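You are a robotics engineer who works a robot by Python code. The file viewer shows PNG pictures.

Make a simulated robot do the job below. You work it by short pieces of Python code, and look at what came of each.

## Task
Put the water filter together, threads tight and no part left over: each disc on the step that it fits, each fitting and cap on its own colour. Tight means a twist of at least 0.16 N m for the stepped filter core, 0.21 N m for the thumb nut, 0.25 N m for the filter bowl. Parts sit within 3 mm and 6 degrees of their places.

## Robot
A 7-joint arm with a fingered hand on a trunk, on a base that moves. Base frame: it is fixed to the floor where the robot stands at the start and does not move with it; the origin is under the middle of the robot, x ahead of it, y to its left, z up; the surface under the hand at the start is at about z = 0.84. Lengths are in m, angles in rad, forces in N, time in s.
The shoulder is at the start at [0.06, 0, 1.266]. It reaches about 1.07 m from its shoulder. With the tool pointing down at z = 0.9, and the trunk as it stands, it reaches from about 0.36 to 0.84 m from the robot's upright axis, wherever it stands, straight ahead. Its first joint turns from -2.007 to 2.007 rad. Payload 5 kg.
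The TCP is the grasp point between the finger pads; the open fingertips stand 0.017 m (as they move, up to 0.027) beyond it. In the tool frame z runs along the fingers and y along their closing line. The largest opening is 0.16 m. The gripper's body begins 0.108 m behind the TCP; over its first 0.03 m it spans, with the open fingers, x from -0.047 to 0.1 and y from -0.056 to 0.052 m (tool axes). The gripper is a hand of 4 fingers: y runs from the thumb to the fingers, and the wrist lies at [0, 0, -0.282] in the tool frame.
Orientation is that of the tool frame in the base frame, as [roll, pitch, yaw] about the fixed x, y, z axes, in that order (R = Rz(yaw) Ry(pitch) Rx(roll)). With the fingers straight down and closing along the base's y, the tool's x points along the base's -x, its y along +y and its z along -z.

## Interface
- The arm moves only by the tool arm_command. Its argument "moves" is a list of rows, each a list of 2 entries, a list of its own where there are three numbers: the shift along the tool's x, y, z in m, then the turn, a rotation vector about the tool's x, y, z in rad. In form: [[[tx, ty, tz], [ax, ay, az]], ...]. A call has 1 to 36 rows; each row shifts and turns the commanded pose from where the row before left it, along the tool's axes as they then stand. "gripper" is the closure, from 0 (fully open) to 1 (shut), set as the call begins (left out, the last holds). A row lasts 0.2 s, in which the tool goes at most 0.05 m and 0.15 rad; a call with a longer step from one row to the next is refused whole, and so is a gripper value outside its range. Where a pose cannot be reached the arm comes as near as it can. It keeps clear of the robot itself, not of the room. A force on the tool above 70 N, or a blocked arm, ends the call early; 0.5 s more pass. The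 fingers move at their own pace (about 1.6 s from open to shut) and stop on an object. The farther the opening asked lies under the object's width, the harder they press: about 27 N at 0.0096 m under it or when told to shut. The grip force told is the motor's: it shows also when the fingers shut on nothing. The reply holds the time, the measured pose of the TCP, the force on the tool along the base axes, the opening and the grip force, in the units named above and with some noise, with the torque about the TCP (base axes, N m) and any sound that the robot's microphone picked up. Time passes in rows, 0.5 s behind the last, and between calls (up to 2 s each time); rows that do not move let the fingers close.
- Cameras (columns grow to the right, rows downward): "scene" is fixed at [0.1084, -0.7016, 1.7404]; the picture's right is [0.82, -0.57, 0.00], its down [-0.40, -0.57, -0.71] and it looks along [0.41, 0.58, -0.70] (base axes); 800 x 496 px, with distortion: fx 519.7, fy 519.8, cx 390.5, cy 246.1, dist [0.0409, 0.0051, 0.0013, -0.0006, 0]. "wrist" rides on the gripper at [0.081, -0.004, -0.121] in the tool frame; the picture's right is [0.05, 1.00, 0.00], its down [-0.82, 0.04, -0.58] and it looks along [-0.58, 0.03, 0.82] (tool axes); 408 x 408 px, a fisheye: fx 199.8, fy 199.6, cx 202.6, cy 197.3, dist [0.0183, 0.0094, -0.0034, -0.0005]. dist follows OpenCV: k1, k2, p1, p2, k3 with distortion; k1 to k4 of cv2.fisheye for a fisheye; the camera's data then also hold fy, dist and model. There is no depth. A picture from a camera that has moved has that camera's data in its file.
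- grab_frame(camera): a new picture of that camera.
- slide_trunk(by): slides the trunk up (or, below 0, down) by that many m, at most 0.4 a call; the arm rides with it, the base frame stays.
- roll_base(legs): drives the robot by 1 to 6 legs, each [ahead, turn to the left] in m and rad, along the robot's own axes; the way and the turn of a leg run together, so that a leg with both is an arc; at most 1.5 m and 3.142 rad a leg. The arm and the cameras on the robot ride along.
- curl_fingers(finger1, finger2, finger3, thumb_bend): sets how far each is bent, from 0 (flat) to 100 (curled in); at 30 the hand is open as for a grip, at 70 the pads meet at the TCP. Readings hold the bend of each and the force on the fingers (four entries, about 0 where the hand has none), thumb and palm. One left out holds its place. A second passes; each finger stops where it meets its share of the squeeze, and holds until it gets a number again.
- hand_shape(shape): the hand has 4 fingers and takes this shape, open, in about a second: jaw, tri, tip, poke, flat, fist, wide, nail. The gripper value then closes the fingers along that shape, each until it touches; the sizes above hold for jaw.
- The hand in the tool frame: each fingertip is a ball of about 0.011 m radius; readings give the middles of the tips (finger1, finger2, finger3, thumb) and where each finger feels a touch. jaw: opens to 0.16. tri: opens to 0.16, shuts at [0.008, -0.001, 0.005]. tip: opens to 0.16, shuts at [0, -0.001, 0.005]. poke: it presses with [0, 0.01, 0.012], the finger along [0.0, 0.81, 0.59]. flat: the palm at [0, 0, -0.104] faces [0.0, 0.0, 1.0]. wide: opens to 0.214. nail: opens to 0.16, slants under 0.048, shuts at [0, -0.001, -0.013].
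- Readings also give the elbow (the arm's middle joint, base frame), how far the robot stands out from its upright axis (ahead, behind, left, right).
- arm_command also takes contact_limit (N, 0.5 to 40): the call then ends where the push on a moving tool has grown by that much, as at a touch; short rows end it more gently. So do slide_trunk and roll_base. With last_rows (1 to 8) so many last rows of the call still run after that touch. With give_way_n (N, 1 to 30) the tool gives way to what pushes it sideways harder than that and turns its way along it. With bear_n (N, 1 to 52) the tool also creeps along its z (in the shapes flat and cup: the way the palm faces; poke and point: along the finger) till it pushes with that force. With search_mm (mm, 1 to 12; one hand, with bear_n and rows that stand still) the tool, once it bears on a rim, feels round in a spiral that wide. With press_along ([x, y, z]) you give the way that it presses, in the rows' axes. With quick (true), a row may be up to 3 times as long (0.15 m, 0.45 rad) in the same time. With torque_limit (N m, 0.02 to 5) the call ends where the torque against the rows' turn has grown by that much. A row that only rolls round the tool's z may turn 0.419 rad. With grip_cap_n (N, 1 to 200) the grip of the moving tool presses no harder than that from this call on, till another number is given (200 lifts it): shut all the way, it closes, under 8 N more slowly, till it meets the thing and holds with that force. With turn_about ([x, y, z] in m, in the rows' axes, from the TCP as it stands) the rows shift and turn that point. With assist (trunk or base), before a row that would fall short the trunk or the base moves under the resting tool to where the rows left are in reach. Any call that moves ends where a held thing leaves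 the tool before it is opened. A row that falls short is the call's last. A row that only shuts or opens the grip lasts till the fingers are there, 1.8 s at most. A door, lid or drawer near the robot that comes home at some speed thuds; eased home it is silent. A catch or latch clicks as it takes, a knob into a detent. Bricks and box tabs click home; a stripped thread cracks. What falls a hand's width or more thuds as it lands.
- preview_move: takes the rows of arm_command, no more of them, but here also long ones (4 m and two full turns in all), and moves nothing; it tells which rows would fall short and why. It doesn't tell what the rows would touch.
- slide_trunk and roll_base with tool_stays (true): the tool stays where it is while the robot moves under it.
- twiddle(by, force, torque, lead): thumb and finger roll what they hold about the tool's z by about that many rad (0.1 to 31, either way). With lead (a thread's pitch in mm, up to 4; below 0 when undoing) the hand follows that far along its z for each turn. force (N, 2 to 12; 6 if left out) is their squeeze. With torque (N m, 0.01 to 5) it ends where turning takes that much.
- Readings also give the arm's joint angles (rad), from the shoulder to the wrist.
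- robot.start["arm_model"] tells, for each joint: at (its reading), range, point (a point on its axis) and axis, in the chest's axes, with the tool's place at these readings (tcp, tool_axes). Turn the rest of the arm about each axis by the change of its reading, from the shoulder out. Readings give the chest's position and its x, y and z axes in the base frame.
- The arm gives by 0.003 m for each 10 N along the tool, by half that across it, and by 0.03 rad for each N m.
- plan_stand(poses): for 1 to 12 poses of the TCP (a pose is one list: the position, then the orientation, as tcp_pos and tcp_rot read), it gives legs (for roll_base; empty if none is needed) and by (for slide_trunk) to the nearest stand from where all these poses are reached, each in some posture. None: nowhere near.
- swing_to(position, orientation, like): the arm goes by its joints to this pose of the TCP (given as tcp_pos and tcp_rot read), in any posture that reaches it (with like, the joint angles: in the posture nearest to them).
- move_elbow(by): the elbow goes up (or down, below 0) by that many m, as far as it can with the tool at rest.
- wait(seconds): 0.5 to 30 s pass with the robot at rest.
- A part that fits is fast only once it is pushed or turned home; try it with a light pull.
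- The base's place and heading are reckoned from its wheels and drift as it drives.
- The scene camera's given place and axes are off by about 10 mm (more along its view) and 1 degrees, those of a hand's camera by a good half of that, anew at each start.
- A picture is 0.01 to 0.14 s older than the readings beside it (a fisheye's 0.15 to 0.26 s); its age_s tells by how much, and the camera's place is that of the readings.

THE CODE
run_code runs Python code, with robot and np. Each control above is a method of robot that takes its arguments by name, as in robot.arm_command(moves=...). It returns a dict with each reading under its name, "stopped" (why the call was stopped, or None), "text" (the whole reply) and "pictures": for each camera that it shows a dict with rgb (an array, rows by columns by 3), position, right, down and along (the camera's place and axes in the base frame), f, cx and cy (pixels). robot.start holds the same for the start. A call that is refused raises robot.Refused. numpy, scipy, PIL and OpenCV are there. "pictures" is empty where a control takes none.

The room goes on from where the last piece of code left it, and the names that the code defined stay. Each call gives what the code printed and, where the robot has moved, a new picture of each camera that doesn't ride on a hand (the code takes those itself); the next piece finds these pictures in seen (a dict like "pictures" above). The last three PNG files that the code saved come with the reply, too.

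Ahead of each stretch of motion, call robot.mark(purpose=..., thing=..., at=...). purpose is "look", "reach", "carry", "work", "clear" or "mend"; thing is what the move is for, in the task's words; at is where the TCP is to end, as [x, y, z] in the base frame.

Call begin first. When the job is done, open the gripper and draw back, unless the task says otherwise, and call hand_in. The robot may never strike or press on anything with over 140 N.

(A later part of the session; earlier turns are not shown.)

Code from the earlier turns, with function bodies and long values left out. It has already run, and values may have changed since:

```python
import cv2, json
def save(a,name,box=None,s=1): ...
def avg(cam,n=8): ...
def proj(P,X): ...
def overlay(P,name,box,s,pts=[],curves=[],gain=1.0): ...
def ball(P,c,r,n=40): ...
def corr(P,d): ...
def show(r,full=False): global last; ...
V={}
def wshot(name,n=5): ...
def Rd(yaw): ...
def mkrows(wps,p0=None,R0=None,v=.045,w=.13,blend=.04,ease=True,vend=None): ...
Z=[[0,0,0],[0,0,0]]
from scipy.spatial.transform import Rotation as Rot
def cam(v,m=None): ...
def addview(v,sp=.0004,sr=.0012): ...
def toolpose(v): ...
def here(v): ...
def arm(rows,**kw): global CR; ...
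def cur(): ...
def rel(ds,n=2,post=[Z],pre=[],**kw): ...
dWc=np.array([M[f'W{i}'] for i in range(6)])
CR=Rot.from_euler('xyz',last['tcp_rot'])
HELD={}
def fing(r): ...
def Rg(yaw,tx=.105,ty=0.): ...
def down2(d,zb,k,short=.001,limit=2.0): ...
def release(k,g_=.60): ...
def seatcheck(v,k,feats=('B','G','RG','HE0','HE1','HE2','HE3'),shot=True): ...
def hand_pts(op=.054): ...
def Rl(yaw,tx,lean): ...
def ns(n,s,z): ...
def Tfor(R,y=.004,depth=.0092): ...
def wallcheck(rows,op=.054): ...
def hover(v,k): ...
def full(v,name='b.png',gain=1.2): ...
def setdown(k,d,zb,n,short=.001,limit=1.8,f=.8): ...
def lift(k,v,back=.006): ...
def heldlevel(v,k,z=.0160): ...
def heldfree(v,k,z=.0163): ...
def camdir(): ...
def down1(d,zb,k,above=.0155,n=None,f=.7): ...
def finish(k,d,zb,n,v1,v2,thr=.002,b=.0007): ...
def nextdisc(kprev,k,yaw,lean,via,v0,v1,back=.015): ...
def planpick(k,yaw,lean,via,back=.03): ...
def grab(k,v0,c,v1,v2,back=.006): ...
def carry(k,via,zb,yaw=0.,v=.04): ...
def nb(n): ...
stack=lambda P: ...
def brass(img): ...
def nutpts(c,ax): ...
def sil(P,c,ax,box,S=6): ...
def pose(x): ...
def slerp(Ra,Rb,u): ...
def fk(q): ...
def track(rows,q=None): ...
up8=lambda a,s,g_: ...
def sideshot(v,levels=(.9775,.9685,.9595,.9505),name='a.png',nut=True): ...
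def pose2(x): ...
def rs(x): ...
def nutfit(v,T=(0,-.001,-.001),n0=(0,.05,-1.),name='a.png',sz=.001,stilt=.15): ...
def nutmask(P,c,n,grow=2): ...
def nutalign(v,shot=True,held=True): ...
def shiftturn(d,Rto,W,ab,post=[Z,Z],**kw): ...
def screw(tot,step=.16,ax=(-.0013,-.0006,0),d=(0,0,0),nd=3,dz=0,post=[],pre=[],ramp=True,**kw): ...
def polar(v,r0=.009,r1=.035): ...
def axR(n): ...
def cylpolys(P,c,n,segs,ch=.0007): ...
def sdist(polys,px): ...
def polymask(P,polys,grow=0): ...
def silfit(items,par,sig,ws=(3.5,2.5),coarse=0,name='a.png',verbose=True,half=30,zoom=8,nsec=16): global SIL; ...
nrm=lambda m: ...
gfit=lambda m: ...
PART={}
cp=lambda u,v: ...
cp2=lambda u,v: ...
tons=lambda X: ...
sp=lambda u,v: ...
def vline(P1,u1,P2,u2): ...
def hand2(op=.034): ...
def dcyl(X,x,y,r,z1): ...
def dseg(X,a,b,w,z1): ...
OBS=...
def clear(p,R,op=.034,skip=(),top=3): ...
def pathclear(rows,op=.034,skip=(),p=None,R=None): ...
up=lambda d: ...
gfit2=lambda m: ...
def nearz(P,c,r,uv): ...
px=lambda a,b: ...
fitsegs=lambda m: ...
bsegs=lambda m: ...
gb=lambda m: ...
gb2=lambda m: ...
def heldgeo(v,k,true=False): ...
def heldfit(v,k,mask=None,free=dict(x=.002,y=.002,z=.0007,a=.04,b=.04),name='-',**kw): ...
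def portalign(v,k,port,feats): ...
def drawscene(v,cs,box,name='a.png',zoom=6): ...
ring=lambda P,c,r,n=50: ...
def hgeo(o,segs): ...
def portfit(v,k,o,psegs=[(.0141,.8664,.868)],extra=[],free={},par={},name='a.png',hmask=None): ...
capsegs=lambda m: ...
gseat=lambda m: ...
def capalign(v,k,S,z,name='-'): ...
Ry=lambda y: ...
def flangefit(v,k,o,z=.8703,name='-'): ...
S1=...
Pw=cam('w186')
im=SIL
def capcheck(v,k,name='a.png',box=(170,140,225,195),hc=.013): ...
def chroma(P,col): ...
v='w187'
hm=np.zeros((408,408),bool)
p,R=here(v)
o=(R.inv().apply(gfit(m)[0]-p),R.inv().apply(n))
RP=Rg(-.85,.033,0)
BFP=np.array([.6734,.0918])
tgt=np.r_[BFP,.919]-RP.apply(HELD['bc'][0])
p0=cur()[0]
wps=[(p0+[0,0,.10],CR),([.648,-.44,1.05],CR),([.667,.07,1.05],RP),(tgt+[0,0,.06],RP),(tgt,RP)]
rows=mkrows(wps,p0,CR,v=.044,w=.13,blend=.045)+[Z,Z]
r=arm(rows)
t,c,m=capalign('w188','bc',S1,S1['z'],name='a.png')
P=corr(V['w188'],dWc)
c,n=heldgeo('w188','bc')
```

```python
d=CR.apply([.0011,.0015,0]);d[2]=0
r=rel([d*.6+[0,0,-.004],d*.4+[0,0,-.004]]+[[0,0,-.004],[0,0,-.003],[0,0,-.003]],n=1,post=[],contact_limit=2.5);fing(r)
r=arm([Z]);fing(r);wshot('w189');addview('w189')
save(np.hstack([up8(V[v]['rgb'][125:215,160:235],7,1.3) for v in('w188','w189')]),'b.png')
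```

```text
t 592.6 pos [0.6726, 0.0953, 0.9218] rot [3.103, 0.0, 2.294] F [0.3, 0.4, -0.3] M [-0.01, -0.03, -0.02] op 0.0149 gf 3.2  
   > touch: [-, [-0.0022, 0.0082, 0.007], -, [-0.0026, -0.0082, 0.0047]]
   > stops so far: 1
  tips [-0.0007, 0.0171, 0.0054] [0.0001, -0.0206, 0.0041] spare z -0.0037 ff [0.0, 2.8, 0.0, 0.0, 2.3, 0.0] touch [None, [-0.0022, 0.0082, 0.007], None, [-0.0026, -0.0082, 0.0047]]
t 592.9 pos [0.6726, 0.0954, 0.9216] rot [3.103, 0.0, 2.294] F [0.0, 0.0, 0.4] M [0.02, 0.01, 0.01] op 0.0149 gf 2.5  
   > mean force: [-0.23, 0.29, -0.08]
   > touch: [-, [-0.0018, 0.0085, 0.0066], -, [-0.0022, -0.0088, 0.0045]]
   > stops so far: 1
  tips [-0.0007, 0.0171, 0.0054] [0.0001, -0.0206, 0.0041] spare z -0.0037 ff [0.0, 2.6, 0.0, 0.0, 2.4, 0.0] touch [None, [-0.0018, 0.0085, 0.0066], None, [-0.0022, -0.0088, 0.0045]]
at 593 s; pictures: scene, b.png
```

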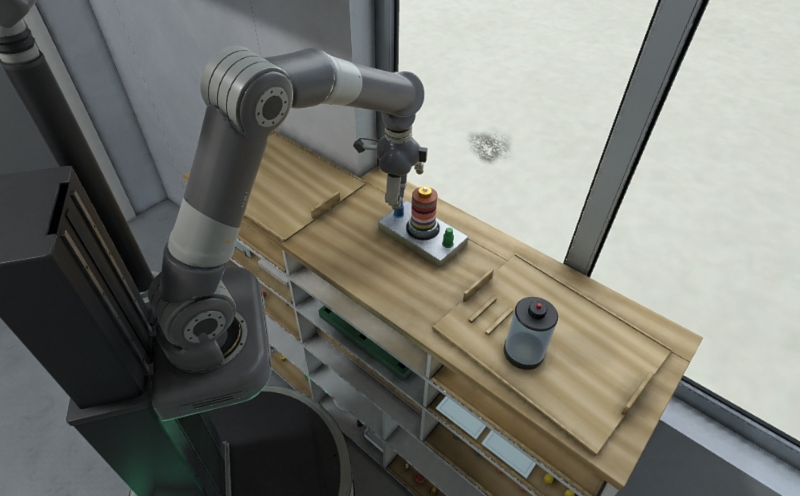

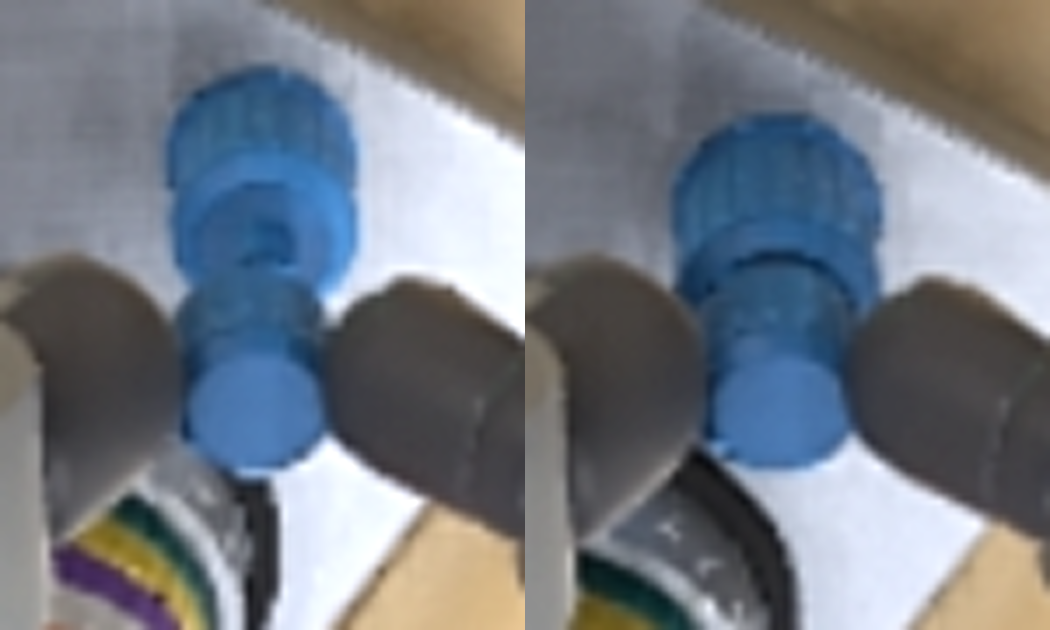

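```python
robot.mark(purpose='work',thing='blue cap',at=[0.673,0.095,0.915])
d=CR.apply([-.0005,0,0]);d[2]=0
r=rel([d+[0,0,-.002]]*2+[[0,0,-.0015]],n=1,post=[Z,Z],contact_limit=4,grip_cap_n=13,gripper=1.);fing(r)
wshot('w190');addview('w190')
save(np.hstack([up8(V[v]['rgb'][125:215,160:235],7,1.3) for v in('w189','w190')]),'b.png')
```

```text
t 594.3 pos [0.6723, 0.095, 0.9183] rot [3.103, 0.0, 2.294] F [-0.4, 1.9, 1.9] M [-0.01, 0.03, 0.01] op 0.0134 gf 12.0 STOP: stopped in row 5: the force on the tool changed by as much as was asked; the commanded pose now lies on the row's line, as far along as the tool got
   > mean force: [-2.0, 2.18, 3.58]
   > touch: [-, [-0.0023, 0.0086, 0.006], -, [-0.0022, -0.0091, 0.0039]]
   > stops so far: 1
   > stopped in row 5: the force on the tool changed by as much as was asked; the commanded pose now lies on the row's line, as far along as the tool got
  tips [0.0007, 0.0148, 0.0057] [-0.0004, -0.0181, 0.0031] spare z 0.0047 ff [0.0, 11.3, 0.1, 0.1, 10.7, 0.1] touch [None, [-0.0023, 0.0086, 0.006], None, [-0.0022, -0.0091, 0.0039]]
at 594 s; pictures: scene, b.png
```

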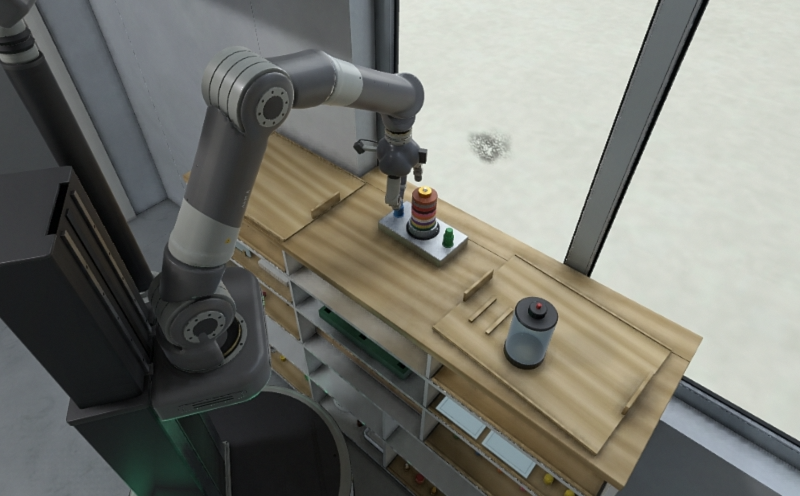

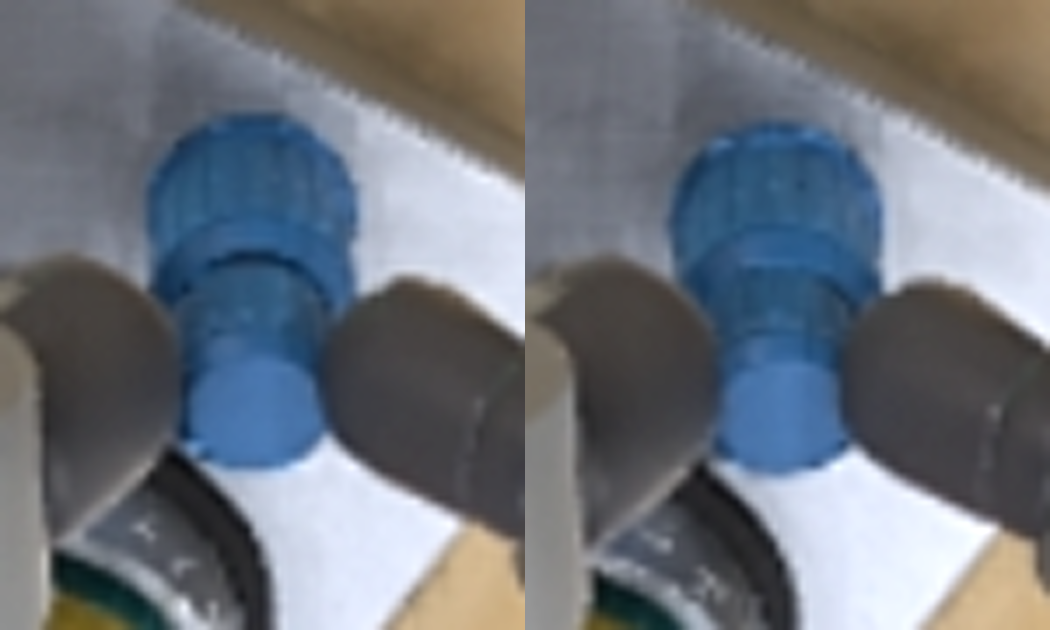

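```python
r=rel([[0,0,-.0012]]*4,n=1,post=[Z,Z],contact_limit=9,grip_cap_n=14);fing(r)
wshot('w191');addview('w191')
save(np.hstack([up8(V[v]['rgb'][125:215,160:235],7,1.3) for v in('w190','w191')]),'b.png')
```

```text
t 595.7 pos [0.6732, 0.095, 0.9162] rot [3.102, 0.0, 2.294] F [-2.6, 1.4, 8.9] M [0.05, -0.02, -0.05] op 0.0137 gf 14.4  
   > mean force: [-2.87, 0.99, 8.55]
   > touch: [-, [-0.002, 0.0077, 0.0065], -, [-0.0014, -0.009, 0.004]]
   > stops so far: 1
  tips [-0.0001, 0.0144, 0.0049] [-0.0004, -0.0181, 0.0031] spare z 0.0047 ff [0.1, 14.1, 0.0, 0.1, 15.0, 0.0] touch [None, [-0.002, 0.0077, 0.0065], None, [-0.0014, -0.009, 0.004]]
at 596 s; pictures: scene, b.png
```

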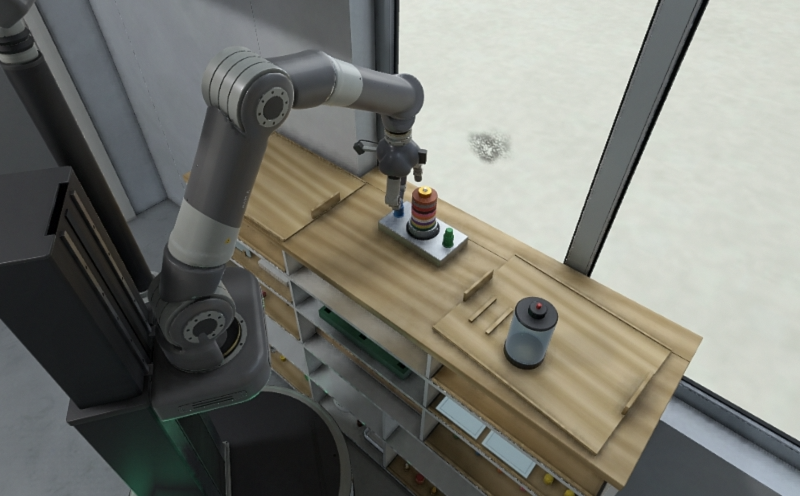

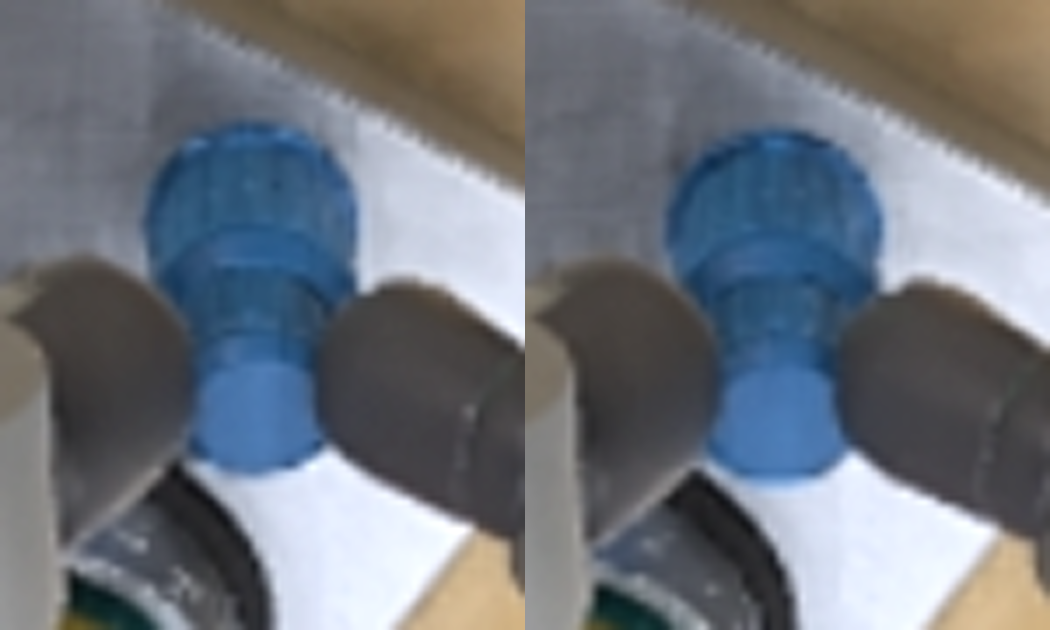

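```python
r=rel([[0,0,-.001]]*3,n=1,post=[Z,Z],contact_limit=6,grip_cap_n=17);fing(r)
wshot('w192');addview('w192')
save(np.hstack([up8(V[v]['rgb'][125:215,160:235],7,1.3) for v in('w191','w192')]),'b.png')
```

```text
t 596.9 pos [0.6724, 0.0959, 0.9152] rot [3.102, 0.002, 2.294] F [-4.7, 1.4, 10.3] M [-0.03, 0.02, -0.01] op 0.0137 gf 17.0  
   > mean force: [-3.25, 1.67, 10.65]
   > touch: [-, [-0.0025, 0.009, 0.0048], -, [-0.0024, -0.0089, 0.0046]]
   > heard: snap
   > stops so far: 1
  tips [-0.0001, 0.0144, 0.0049] [-0.0004, -0.0181, 0.0031] spare z 0.0047 ff [0.1, 16.1, 0.1, 0.0, 17.6, 0.0] touch [None, [-0.0025, 0.009, 0.0048], None, [-0.0024, -0.0089, 0.0046]]
at 597 s; pictures: scene, b.png
```

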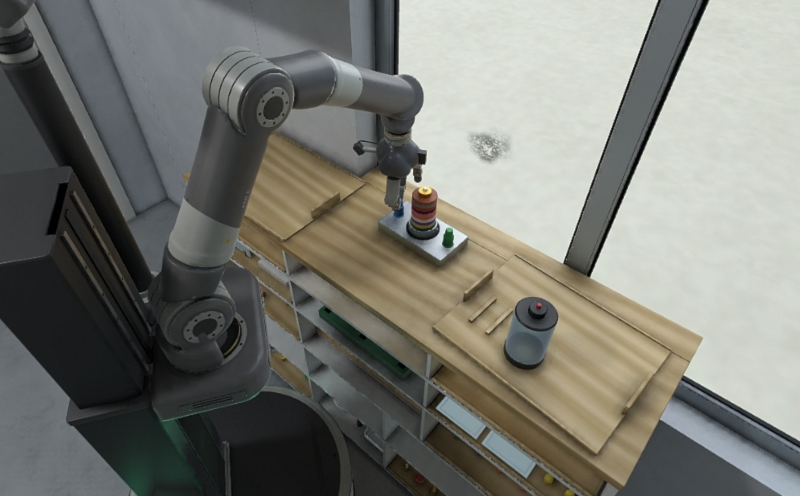

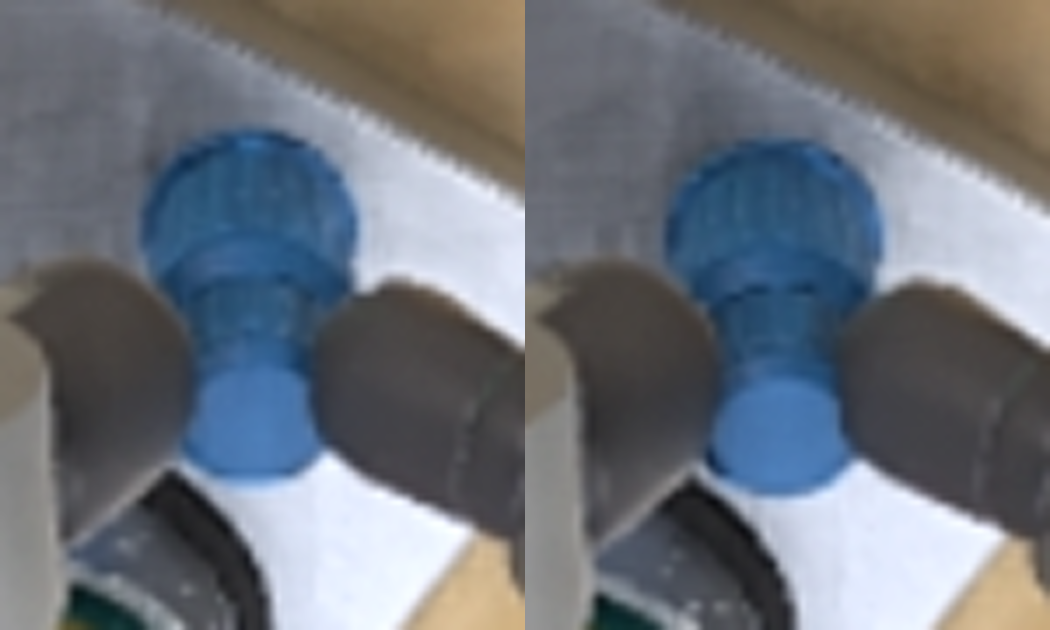

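```python
r=rel([[0,0,.0028]]*3,n=1,post=[Z,Z],grip_cap_n=11);fing(r)
OBS['bfit']=lambda X:np.minimum(dcyl(X,*BFP,.0125,.898),dcyl(X,*BFP,.0092,.914))
bwp=np.array([.6575,-.3692,0]);RBW=Rd(.3)
p0=cur()[0]
wps=[(p0+[-.002,.003,.06],CR),([.662,.07,1.055],Rg(-.75,.03,0)),([.655,-.2,1.06],Rd(0)),(bwp+[0,0,1.035],RBW)]
rows=[Z]+mkrows(wps,p0,CR,v=.048,w=.14,blend=.04)
pathclear(rows,.05)
```

```text
t 598.0 pos [0.6719, 0.0976, 0.9167] rot [3.103, -0.002, 2.294] F [-2.7, 1.6, -1.4] M [0.06, 0.01, 0.0] op 0.0131 gf 11.4  
   > mean force: [-1.85, 2.36, -1.47]
   > touch: [-, [-0.0018, 0.0093, 0.0068], -, [-0.0011, -0.0089, 0.004]]
   > stops so far: 1
  tips [0.0005, 0.0149, 0.006] [0.0006, -0.0191, 0.0035] spare z 0.0047 ff [0.1, 10.1, 0.1, 0.0, 10.0, 0.0] touch [None, [-0.0018, 0.0093, 0.0068], None, [-0.0011, -0.0089, 0.004]]
rows 15 [(15, 'bfit', 'thumb', 0), (18, 'glass', 'spare', 0), (25, 'bowl', 'thumb', 13), (30, 'stack', 'thumb', 0)] every row is in reach
at 598 s; pictures: scene
```

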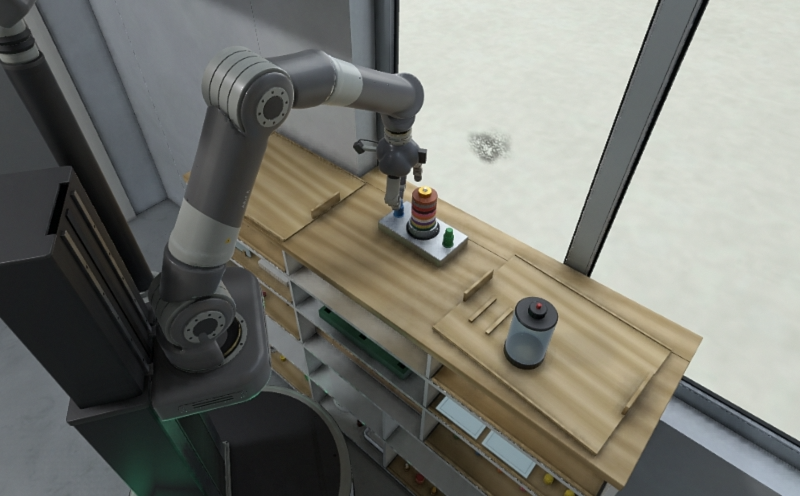

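```python
robot.mark(purpose='reach',thing='filter bowl',at=[0.6575,-0.3692,0.965])
r=arm(rows,gripper=.68);fing(r)
r=show(robot.hand_shape(shape='jaw'));print(r['fingertips'],r['bend'])
wshot('w193');addview('w193');full('w193','b.png');Pw=cam('w193')
m=silfit([(Pw,gb,None)],PART['bowl'],dict(x=.005,y=.005,z=.001),coarse=3,half=70,zoom=5,nsec=40)
```

```text
t 602.4 pos [0.6591, -0.3722, 1.0343] rot [3.132, 0.0, -2.838] F [0.4, -0.7, -0.1] M [0.01, -0.02, 0.0] op 0.0505 gf 0.2  
   > stops so far: 1
  tips [-0.0006, 0.0361, 0.0063] [0.0006, -0.0384, 0.0037] spare z -0.0116 ff [0.0, 0.1, 0.1, 0.0, 0.0, 0.1] touch None
t 603.3 pos [0.6592, -0.3718, 1.0345] rot [3.135, -0.001, -2.841] F [-0.6, -0.2, -0.2] M [0.0, 0.04, 0.0] op 0.16 gf 0.0  
   > stops so far: 1
[[0.0307, 0.0901, 0.0079], [-0.0002, 0.0878, 0.0067], [-0.0303, 0.0922, 0.006], [0.0001, -0.09, 0.0048]] [28.0, 31.0, 29.0, 31.0]
x=658.1(0.20) y=-370.0(0.08) z=845.9(0.50) | bias -0.11 blur 0.61 rms 9.3
at 603 s; pictures: scene, b.png, a.png
```

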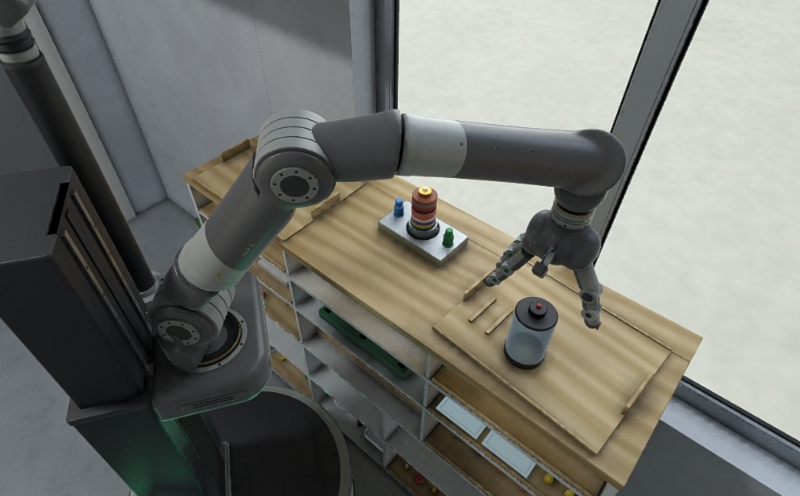

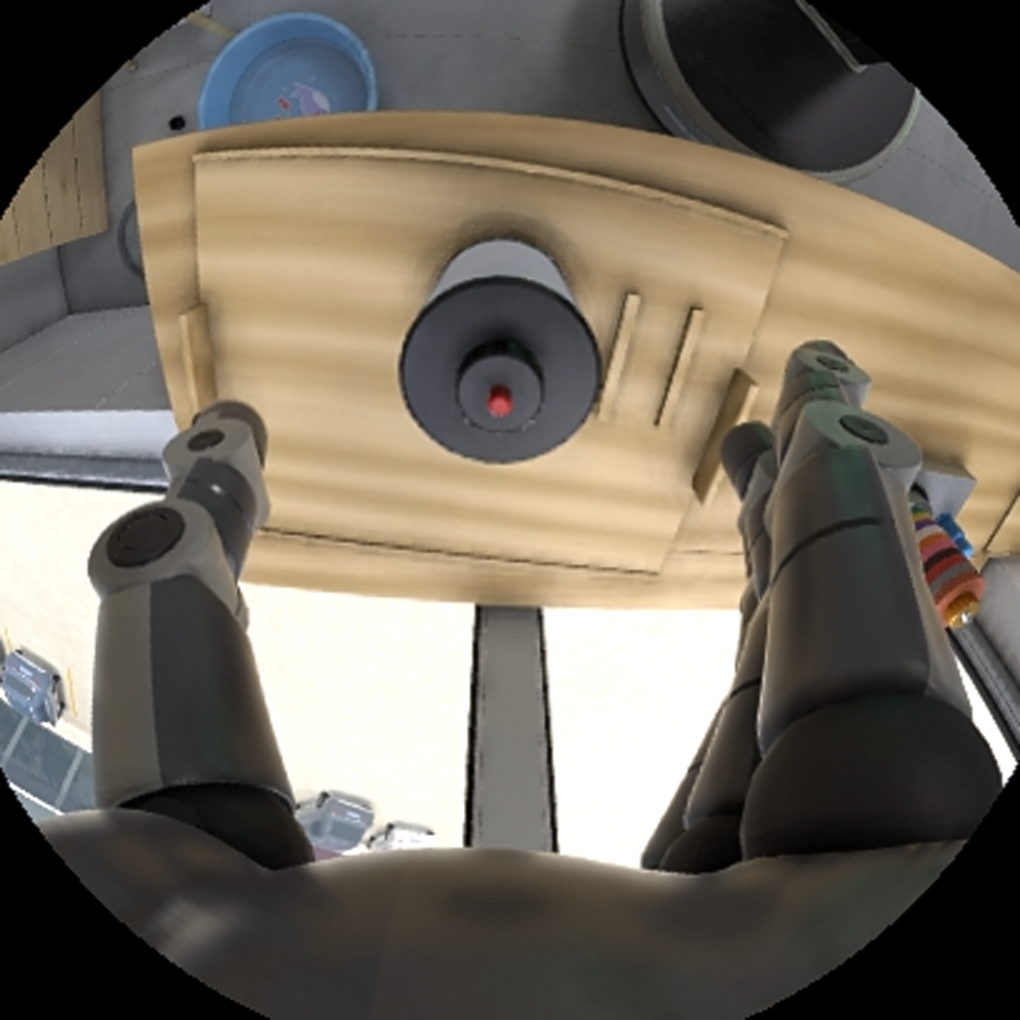

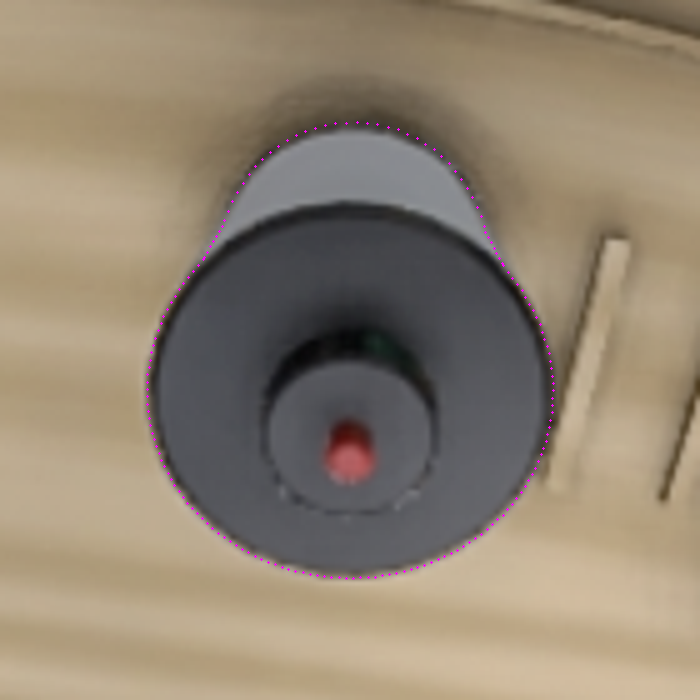

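```python
PART['bowl'].update(x=m['x'],y=m['y'])
p,R=here('w193');Rm=Rot.from_euler('xyz',last['tcp_rot']);print(Rm.apply([0,0,1]),R.apply([0,0,1]),CR.apply([0,0,1]))
def levelfix():
    z=Rot.from_euler('xyz',last['tcp_rot']).apply([0,0,1.]);return Rot.from_rotvec(np.cross(z,[0,0,-1.]))
Rn=levelfix()*CR
d=np.array([m['x'],m['y'],.960])-Rn.apply([-.0008,-.001,.005])-p;print(d)
W=[(.45,.2),(.55,.27),(0,.25),(0,.18),(0,.1)]
r=shiftturn(d,Rn,W,(0,0,0),post=[Z,Z],gripper=.38);print(r['fingertips'])
wshot('w194');addview('w194');full('w194','b.png');Pw=cam('w194')
def jawmask(v,g=.0025):
    P=corr(V[v],dWc);R_,p_=toolpose(v);t=np.array(V[v]['r']['fingertips']);m=np.zeros((408,408),np.uint8)
    def cap(a,b,r):
        for u in np.linspace(0,1,8): cv2.fillPoly(m,[ball(P,p_+R_@(a+(b-a)*u),r+g).round().astype(np.int32)],1)
    for i,sg,r in[(0,1,.01),(1,1,.01),(2,1,.01),(3,-1,.012)]:
        k1=t[i]+[0,sg*.014,-.024];k2=np.array([t[i][0],sg*.078,-.043]);cap(t[i],k1,r+.001);cap(k1,k2,r+.005);cap(k2,np.array([t[i][0],sg*.05,-.1]),r+.008)
    return m>0
jm=jawmask('w194')
m=silfit([(Pw,gb,jm)],PART['bowl'],dict(x=.005,y=.005,z=.001),coarse=2,half=90,zoom=4,nsec=40)
p,R=here('w194');print('axis in tool at the pads',(1e3*R.inv().apply(np.array([m['x'],m['y'],m['z']+.114])-p)).round(1))
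```

```text
[-0.0029  0.006  -1.    ] [-0.0007  0.0031 -1.    ] [-0.0003  0.0011 -1.    ]
[-0.0014  0.0022 -0.0691]
t 605.2 pos [0.6593, -0.3698, 0.9669] rot [-3.138, 0.006, -2.842] F [-0.2, 0.3, 0.1] M [0.0, -0.01, -0.02] op 0.0981 gf 0.1  
   > mean force: [0.09, -0.02, 0.33]
   > stops so far: 1
  tips [0.0005, 0.0578, 0.0067] [0.0003, -0.0622, 0.0049] spare z 0.0057 ff [0.0, 0.0, 0.1, 0.1, 0.0, 0.1] touch None
[[0.0295, 0.0582, 0.0057], [0.0005, 0.0578, 0.0067], [-0.0297, 0.0587, 0.0073], [0.0003, -0.0622, 0.0049]]
x=657.3(0.14) y=-370.2(0.05) z=846.4(0.24) | bias -0.03 blur 0.61 rms 9.5
axis in tool at the pads [0.  0.6 6.6]
at 605 s; pictures: scene, b.png, a.png
```

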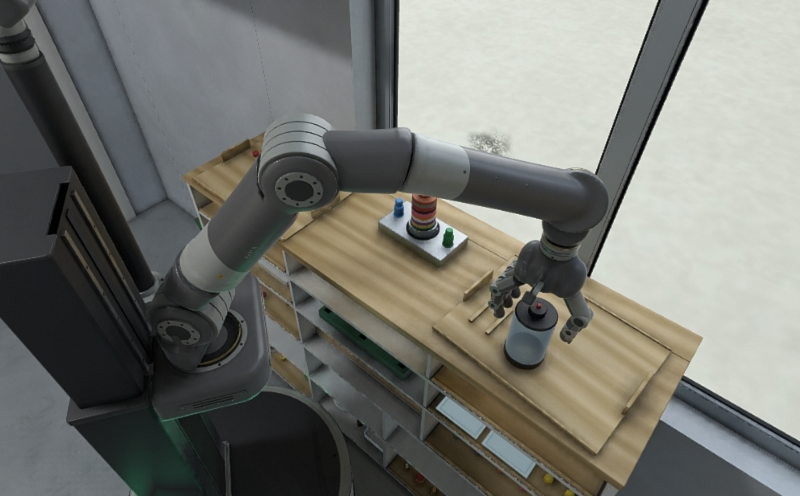

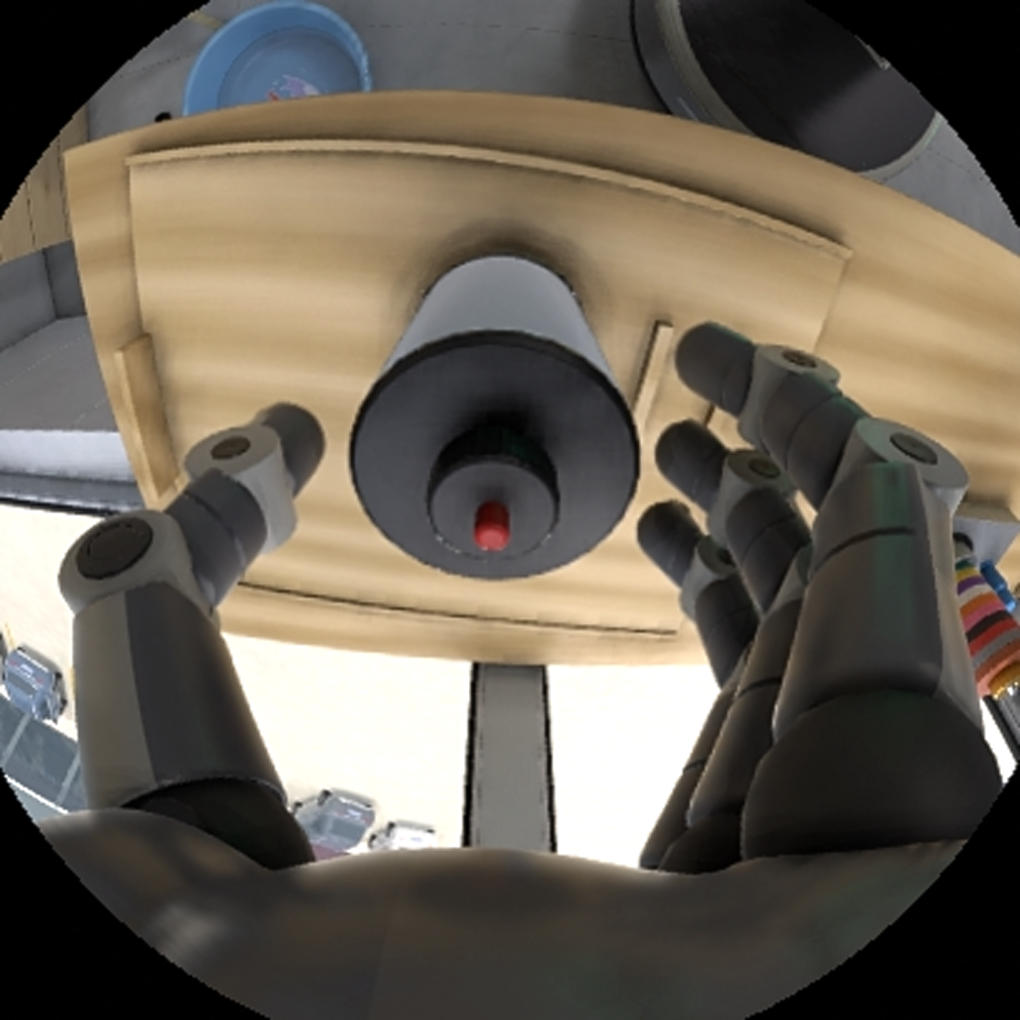

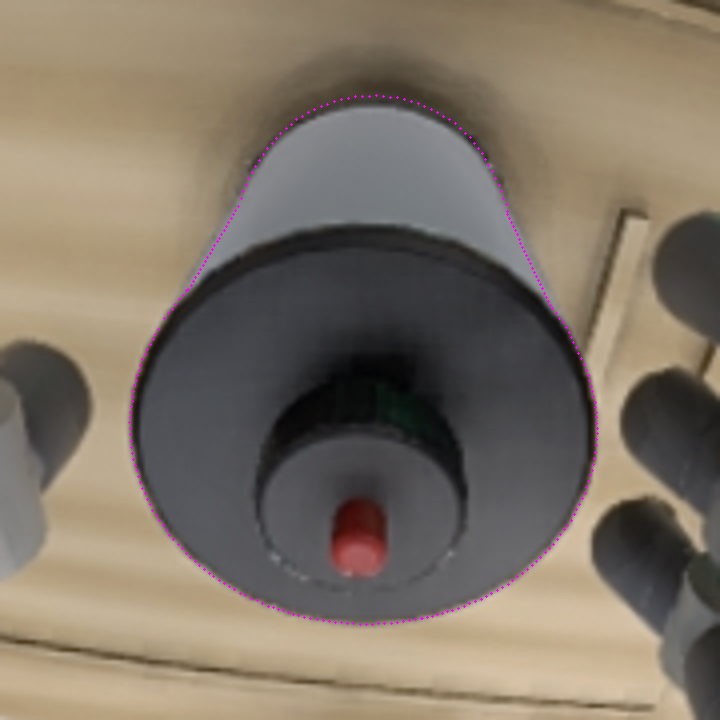

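```python
PART['bowl'].update(x=m['x'],y=m['y'],z=m['z'])
r=arm([[[.0006,.0014,.0015],[0,0,0]],Z],gripper=.46)
r=arm([Z,Z],gripper=1.,grip_cap_n=7);print(r['fingertips'],r['finger forces'])
r=arm([Z,Z],grip_cap_n=14);print(r['fingertips'],r['finger forces'])
wshot('w195');addview('w195');full('w195','b.png');Pw=cam('w195')
jm=jawmask('w195')
m=silfit([(Pw,gb,jm)],PART['bowl'],dict(x=.005,y=.005,z=.001,a=.02,b=.02),coarse=2,half=90,zoom=4,nsec=40)
p,R=here('w195');n=nrm(m)/np.linalg.norm(nrm(m));HELD['bowl']=(R.inv().apply(gb(m)[0]-p),R.inv().apply(n));print(HELD['bowl'],R.inv().apply([0,0,1.]))
```

```text
t 606.1 pos [0.6576, -0.3703, 0.9659] rot [-3.138, 0.006, -2.842] F [0.1, -1.0, -0.4] M [-0.02, 0.0, 0.02] op 0.0902 gf 1.0  
   > stops so far: 1
t 607.6 pos [0.6577, -0.3699, 0.9661] rot [-3.14, 0.006, -2.842] F [-0.4, 0.8, 0.6] M [0.01, -0.02, 0.02] op 0.0688 gf 0.2  
   > mean force: [0.01, 0.27, -0.27]
   > touch: [[0.0241, 0.0284, 0.0062], -, [-0.0259, 0.0287, 0.0071], [0.0014, -0.0405, 0.0046]]
   > stops so far: 1
[[0.0298, 0.0361, 0.0076], [0.0007, 0.049, 0.006], [-0.03, 0.0371, 0.0059], [0.0001, -0.0517, 0.0042]] [0.4, 0.0, 1.2, 0.0, 0.8, 0.1]
t 608.4 pos [0.6577, -0.3699, 0.9656] rot [-3.138, 0.006, -2.842] F [0.2, 0.7, 0.7] M [0.01, -0.02, -0.02] op 0.0649 gf 13.6  
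   > mean force: [0.1, 0.89, 0.27]
   > touch: [[0.0252, 0.0281, 0.007], [-0.0015, 0.0386, 0.0054], [-0.0261, 0.0302, 0.0055], [0.0008, -0.0386, 0.0037]]
   > stops so far: 1
[[0.0301, 0.0349, 0.006], [0.0, 0.0472, 0.0057], [-0.03, 0.0371, 0.0059], [0.0002, -0.0485, 0.0037]] [4.4, 3.9, 4.5, 0.1, 13.4, 0.1]
x=660.9(0.21) y=-370.8(0.17) z=845.0(0.30) a=-0.023(0.00) b=-0.001(0.00) | bias 0.02 blur 0.6 rms 7.9
(array([-0.0027, -0.001 ,  0.1194]), array([ 0.0169,  0.0012, -0.9999])) [-0.0057 -0.0046 -1.    ]
at 608 s; pictures: scene, b.png, a.png
```

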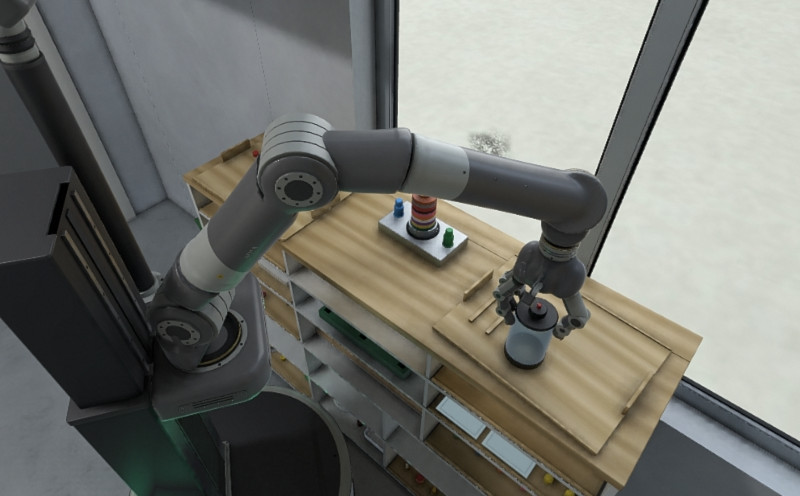

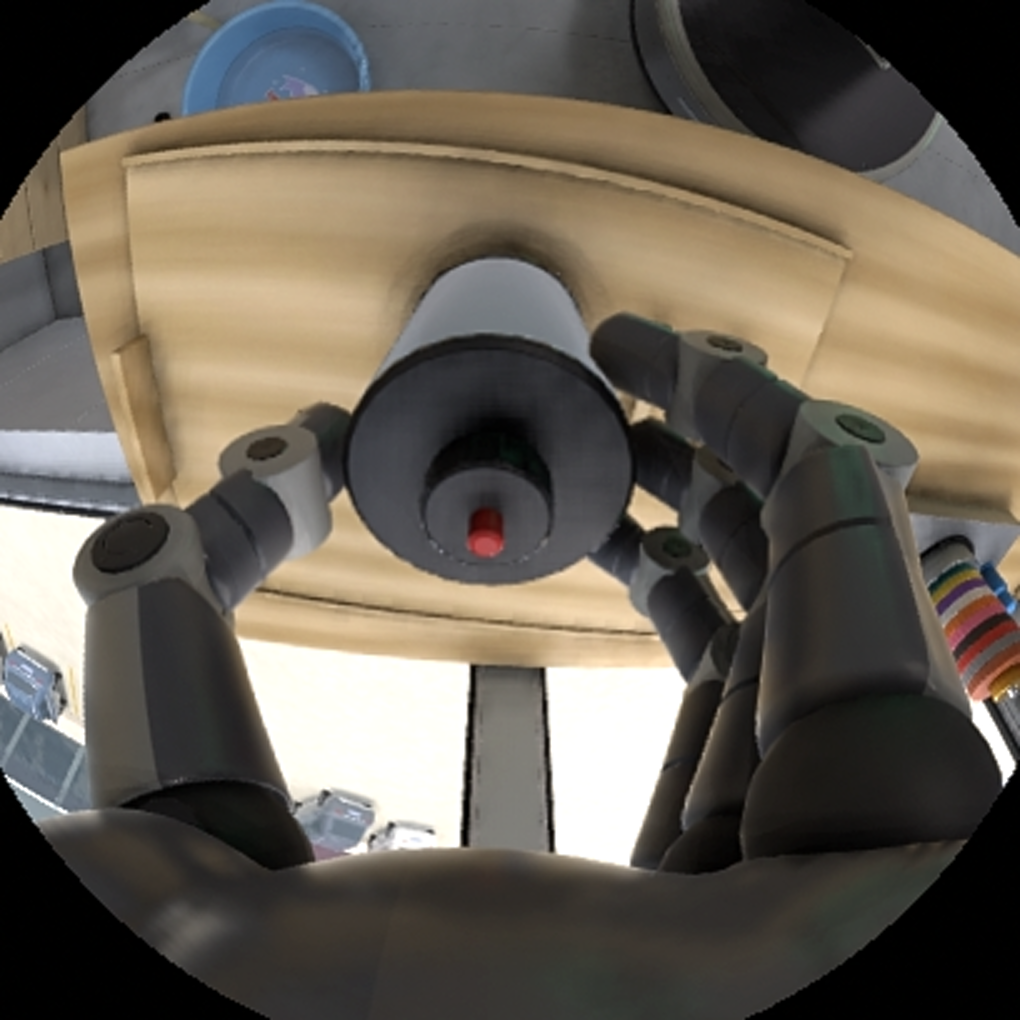

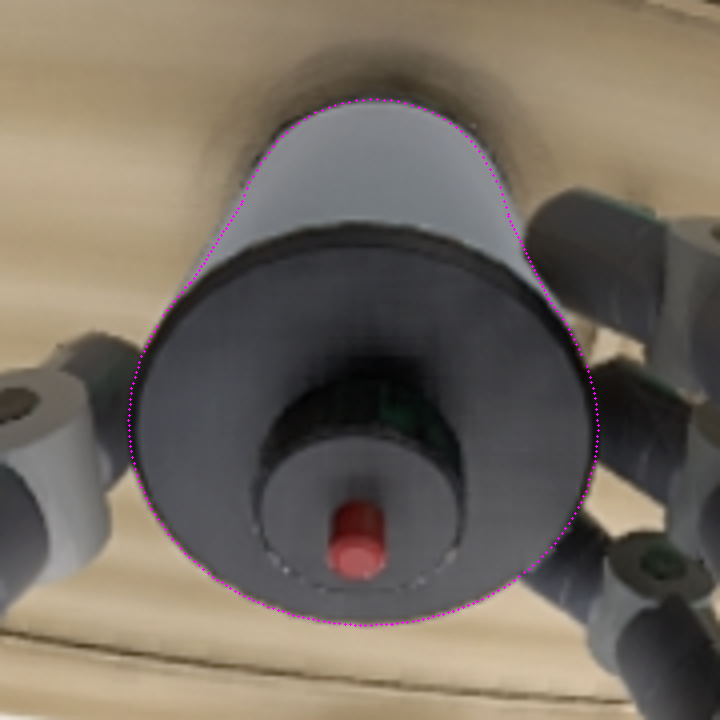

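```python
wsegs=lambda m:[(m['r'],m['h0'],m['h']-.003),(m['r1'],m['h']-m['t'],m['h'])]
gw=lambda m:(np.array([m['x'],m['y'],m['z']]),nrm(m),wsegs(m))
B1={**PART['bowl'],'a':0.,'b':0.,'h0':.014,'z':.846}
B1=silfit([(Pw,gw,jm)],B1,dict(x=.005,y=.005,z=.0007,h0=.004,r=.0005,r1=.0005),coarse=2,half=90,zoom=4,nsec=40)
p,R=here('w195');HELD['bowl']=(R.inv().apply(gb(B1)[0]-p),R.inv().apply([0,0,1.]));print(HELD['bowl'])
def bowlfit(v,name='a.png',extra=None):
    P=corr(V[v],dWc);c,n=heldgeo(v,'bowl');n=n/n[2];jm=jawmask(v)
    if extra is not None: jm=jm|extra
    m=silfit([(P,gw,jm)],{**B1,'x':c[0],'y':c[1],'z':c[2],'a':n[0],'b':n[1]},dict(x=.004,y=.004,z=.0007,a=.03,b=.03),half=90,zoom=4,nsec=40,name=name)
    p,R=here(v);n=nrm(m)/np.linalg.norm(nrm(m));o=(R.inv().apply(gb(m)[0]-p),R.inv().apply(n));print('  bowl foot in tool',(1e3*o[0]).round(1),'axis',o[1].round(4),'world axis',n[:2].round(4));return o
o=bowlfit('w195',None)
yaw0=.3;Ry=lambda y:Rot.from_euler('z',y-yaw0)*CR;RP=Ry(1.1)
C=np.array([.6917,.0168,0]);tgt=C+[0,0,1.012]-RP.apply(HELD['bowl'][0]);p0=cur()[0];print(tgt)
wps=[(p0+[0,0,.10],CR),([.672,-.22,tgt[2]+.005],Ry(.65)),(tgt+[-.002,-.02,.005],RP),(tgt,RP)]
rows=[up(.003),up(.008)]+mkrows(wps,p0+[0,0,.011],CR,v=.038,w=.12,blend=.05)+[Z,Z]
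print(len(rows),robot.preview_move(moves=rows)['text']);tr=track(rows);print(tr[-1][0].round(2),tr[-1][1][3].round(2))
p,R=cur()
for a in rows:
    p=p+R.apply(a[0]);R=R*Rot.from_rotvec(a[1]);b=p+R.apply(HELD['bowl'][0]);print(b.round(3),end=' ')
```

```text
x=657.6(0.38) y=-371.1(0.12) z=846.2(0.57) h0=15.8(1.09) r=38.4(0.22) r1=38.4(0.22) | bias 0.06 blur 0.57 rms 7.0
(array([ 0.0005, -0.0003,  0.1182]), array([-0.0057, -0.0046, -1.    ]))
x=657.6(0.20) y=-371.3(0.16) z=846.2(0.28) a=0.000(0.00) b=0.002(0.00) | bias 0.03 blur 0.57 rms 6.9
  bowl foot in tool [  0.6  -0.4 118.1] axis [-0.0065 -0.0032 -1.    ] world axis [0.0004 0.0016]
[0.691  0.0173 1.1302]
19 every row is in reach
fingertips at the last pose, as now bent (base frame): [[0.647, 0.007, 1.123], [0.649, 0.039, 1.123], [0.671, 0.062, 1.123], [0.734, -0.004, 1.125]]
[ 0.23  0.44  0.98  1.27 -1.01  1.96 -2.96] [ 0.32 -0.11  1.36]
[ 0.658 -0.371  0.85 ] [ 0.658 -0.371  0.858] [ 0.658 -0.371  0.878] [ 0.658 -0.37   0.913] [ 0.659 -0.357  0.946] [ 0.662 -0.329  0.967] [ 0.665 -0.297  0.982] [ 0.668 -0.265  0.997] [ 0.671 -0.232  1.009] [ 0.674 -0.197  1.016] [ 0.677 -0.162  1.017] [ 0.68  -0.126  1.017] [ 0.683 -0.091  1.017] [ 0.686 -0.055  1.017] [ 0.688 -0.02   1.017] [0.691 0.005 1.015] [0.692 0.017 1.012] [0.692 0.017 1.012] [0.692 0.017 1.012]
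at 608 s; pictures: scene, a.png
```

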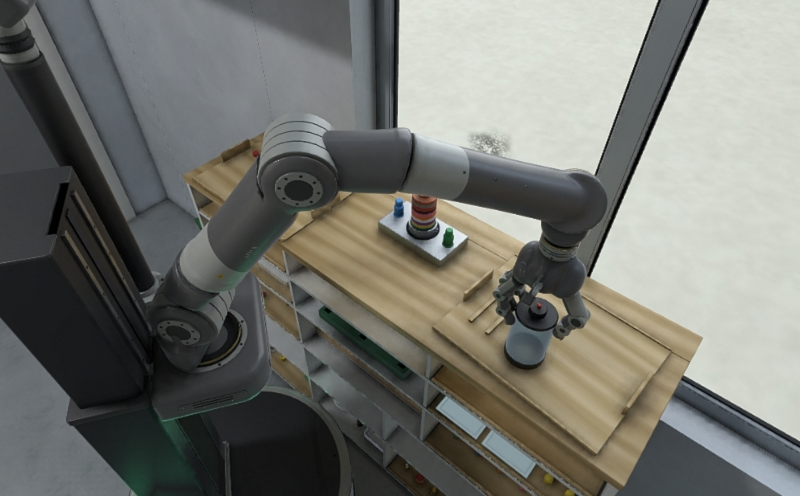

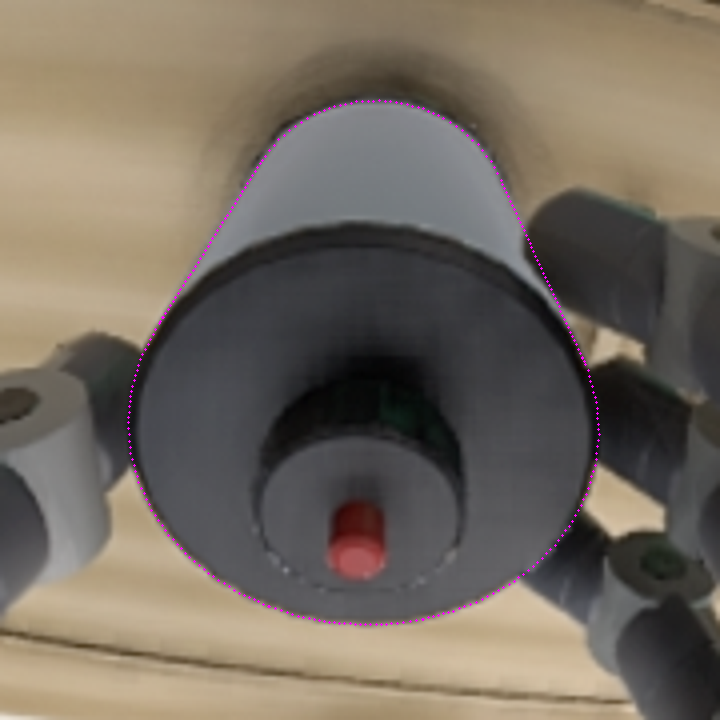

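```python
RP=Ry(1.0);tgt=C+[0,0,1.012]-RP.apply(HELD['bowl'][0])
robot.mark(purpose='carry',thing='filter bowl',at=[0.6917,0.0168,1.003])
wps=[(p0+[0,0,.10],CR),([.672,-.22,tgt[2]+.005],Ry(.6)),(tgt+[-.002,-.02,.005],RP),(tgt,RP)]
rows=[up(.003),up(.008)]+mkrows(wps,p0+[0,0,.011],CR,v=.038,w=.12,blend=.05)+[Z,Z,Z]
r=arm(rows);print(r['fingertips'],r['finger forces'],r['joint angles'])
wshot('w196');addview('w196');full('w196','b.png')
o=bowlfit('w196')
Ps2=avg('scene',8);V['s52']=Ps2
save(up8(Ps2['rgb'][90:280,350:500],5,1.1),'c.png')
```

```text
t 612.5 pos [0.6896, 0.019, 1.1301] rot [-3.138, 0.003, -2.144] F [-0.2, 0.6, -1.9] M [0.03, -0.01, 0.01] op 0.0649 gf 14.5  
   > mean force: [-0.18, 0.24, -1.83]
   > touch: [[0.0254, 0.0283, 0.0055], [-0.0017, 0.038, 0.0064], [-0.0258, 0.0297, 0.0061], [0.0012, -0.0391, 0.0041]]
   > stops so far: 1
[[0.0301, 0.0349, 0.006], [0.0, 0.0472, 0.0057], [-0.03, 0.0371, 0.0059], [0.0002, -0.0485, 0.0037]] [4.3, 3.9, 4.6, 0.0, 13.1, 0.1] [0.028, 0.358, 0.642, 1.272, -0.831, 1.913, -2.934]
x=690.6(0.17) y=19.4(0.19) z=1010.3(0.26) a=0.001(0.00) b=0.001(0.00) | bias 0.01 blur 0.58 rms 12.5
  bowl foot in tool [  0.5  -0.3 118.1] axis [-0.0051 -0.0056 -1.    ] world axis [0.0006 0.0013]
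at 613 s; pictures: scene, b.png, a.png, c.png
```

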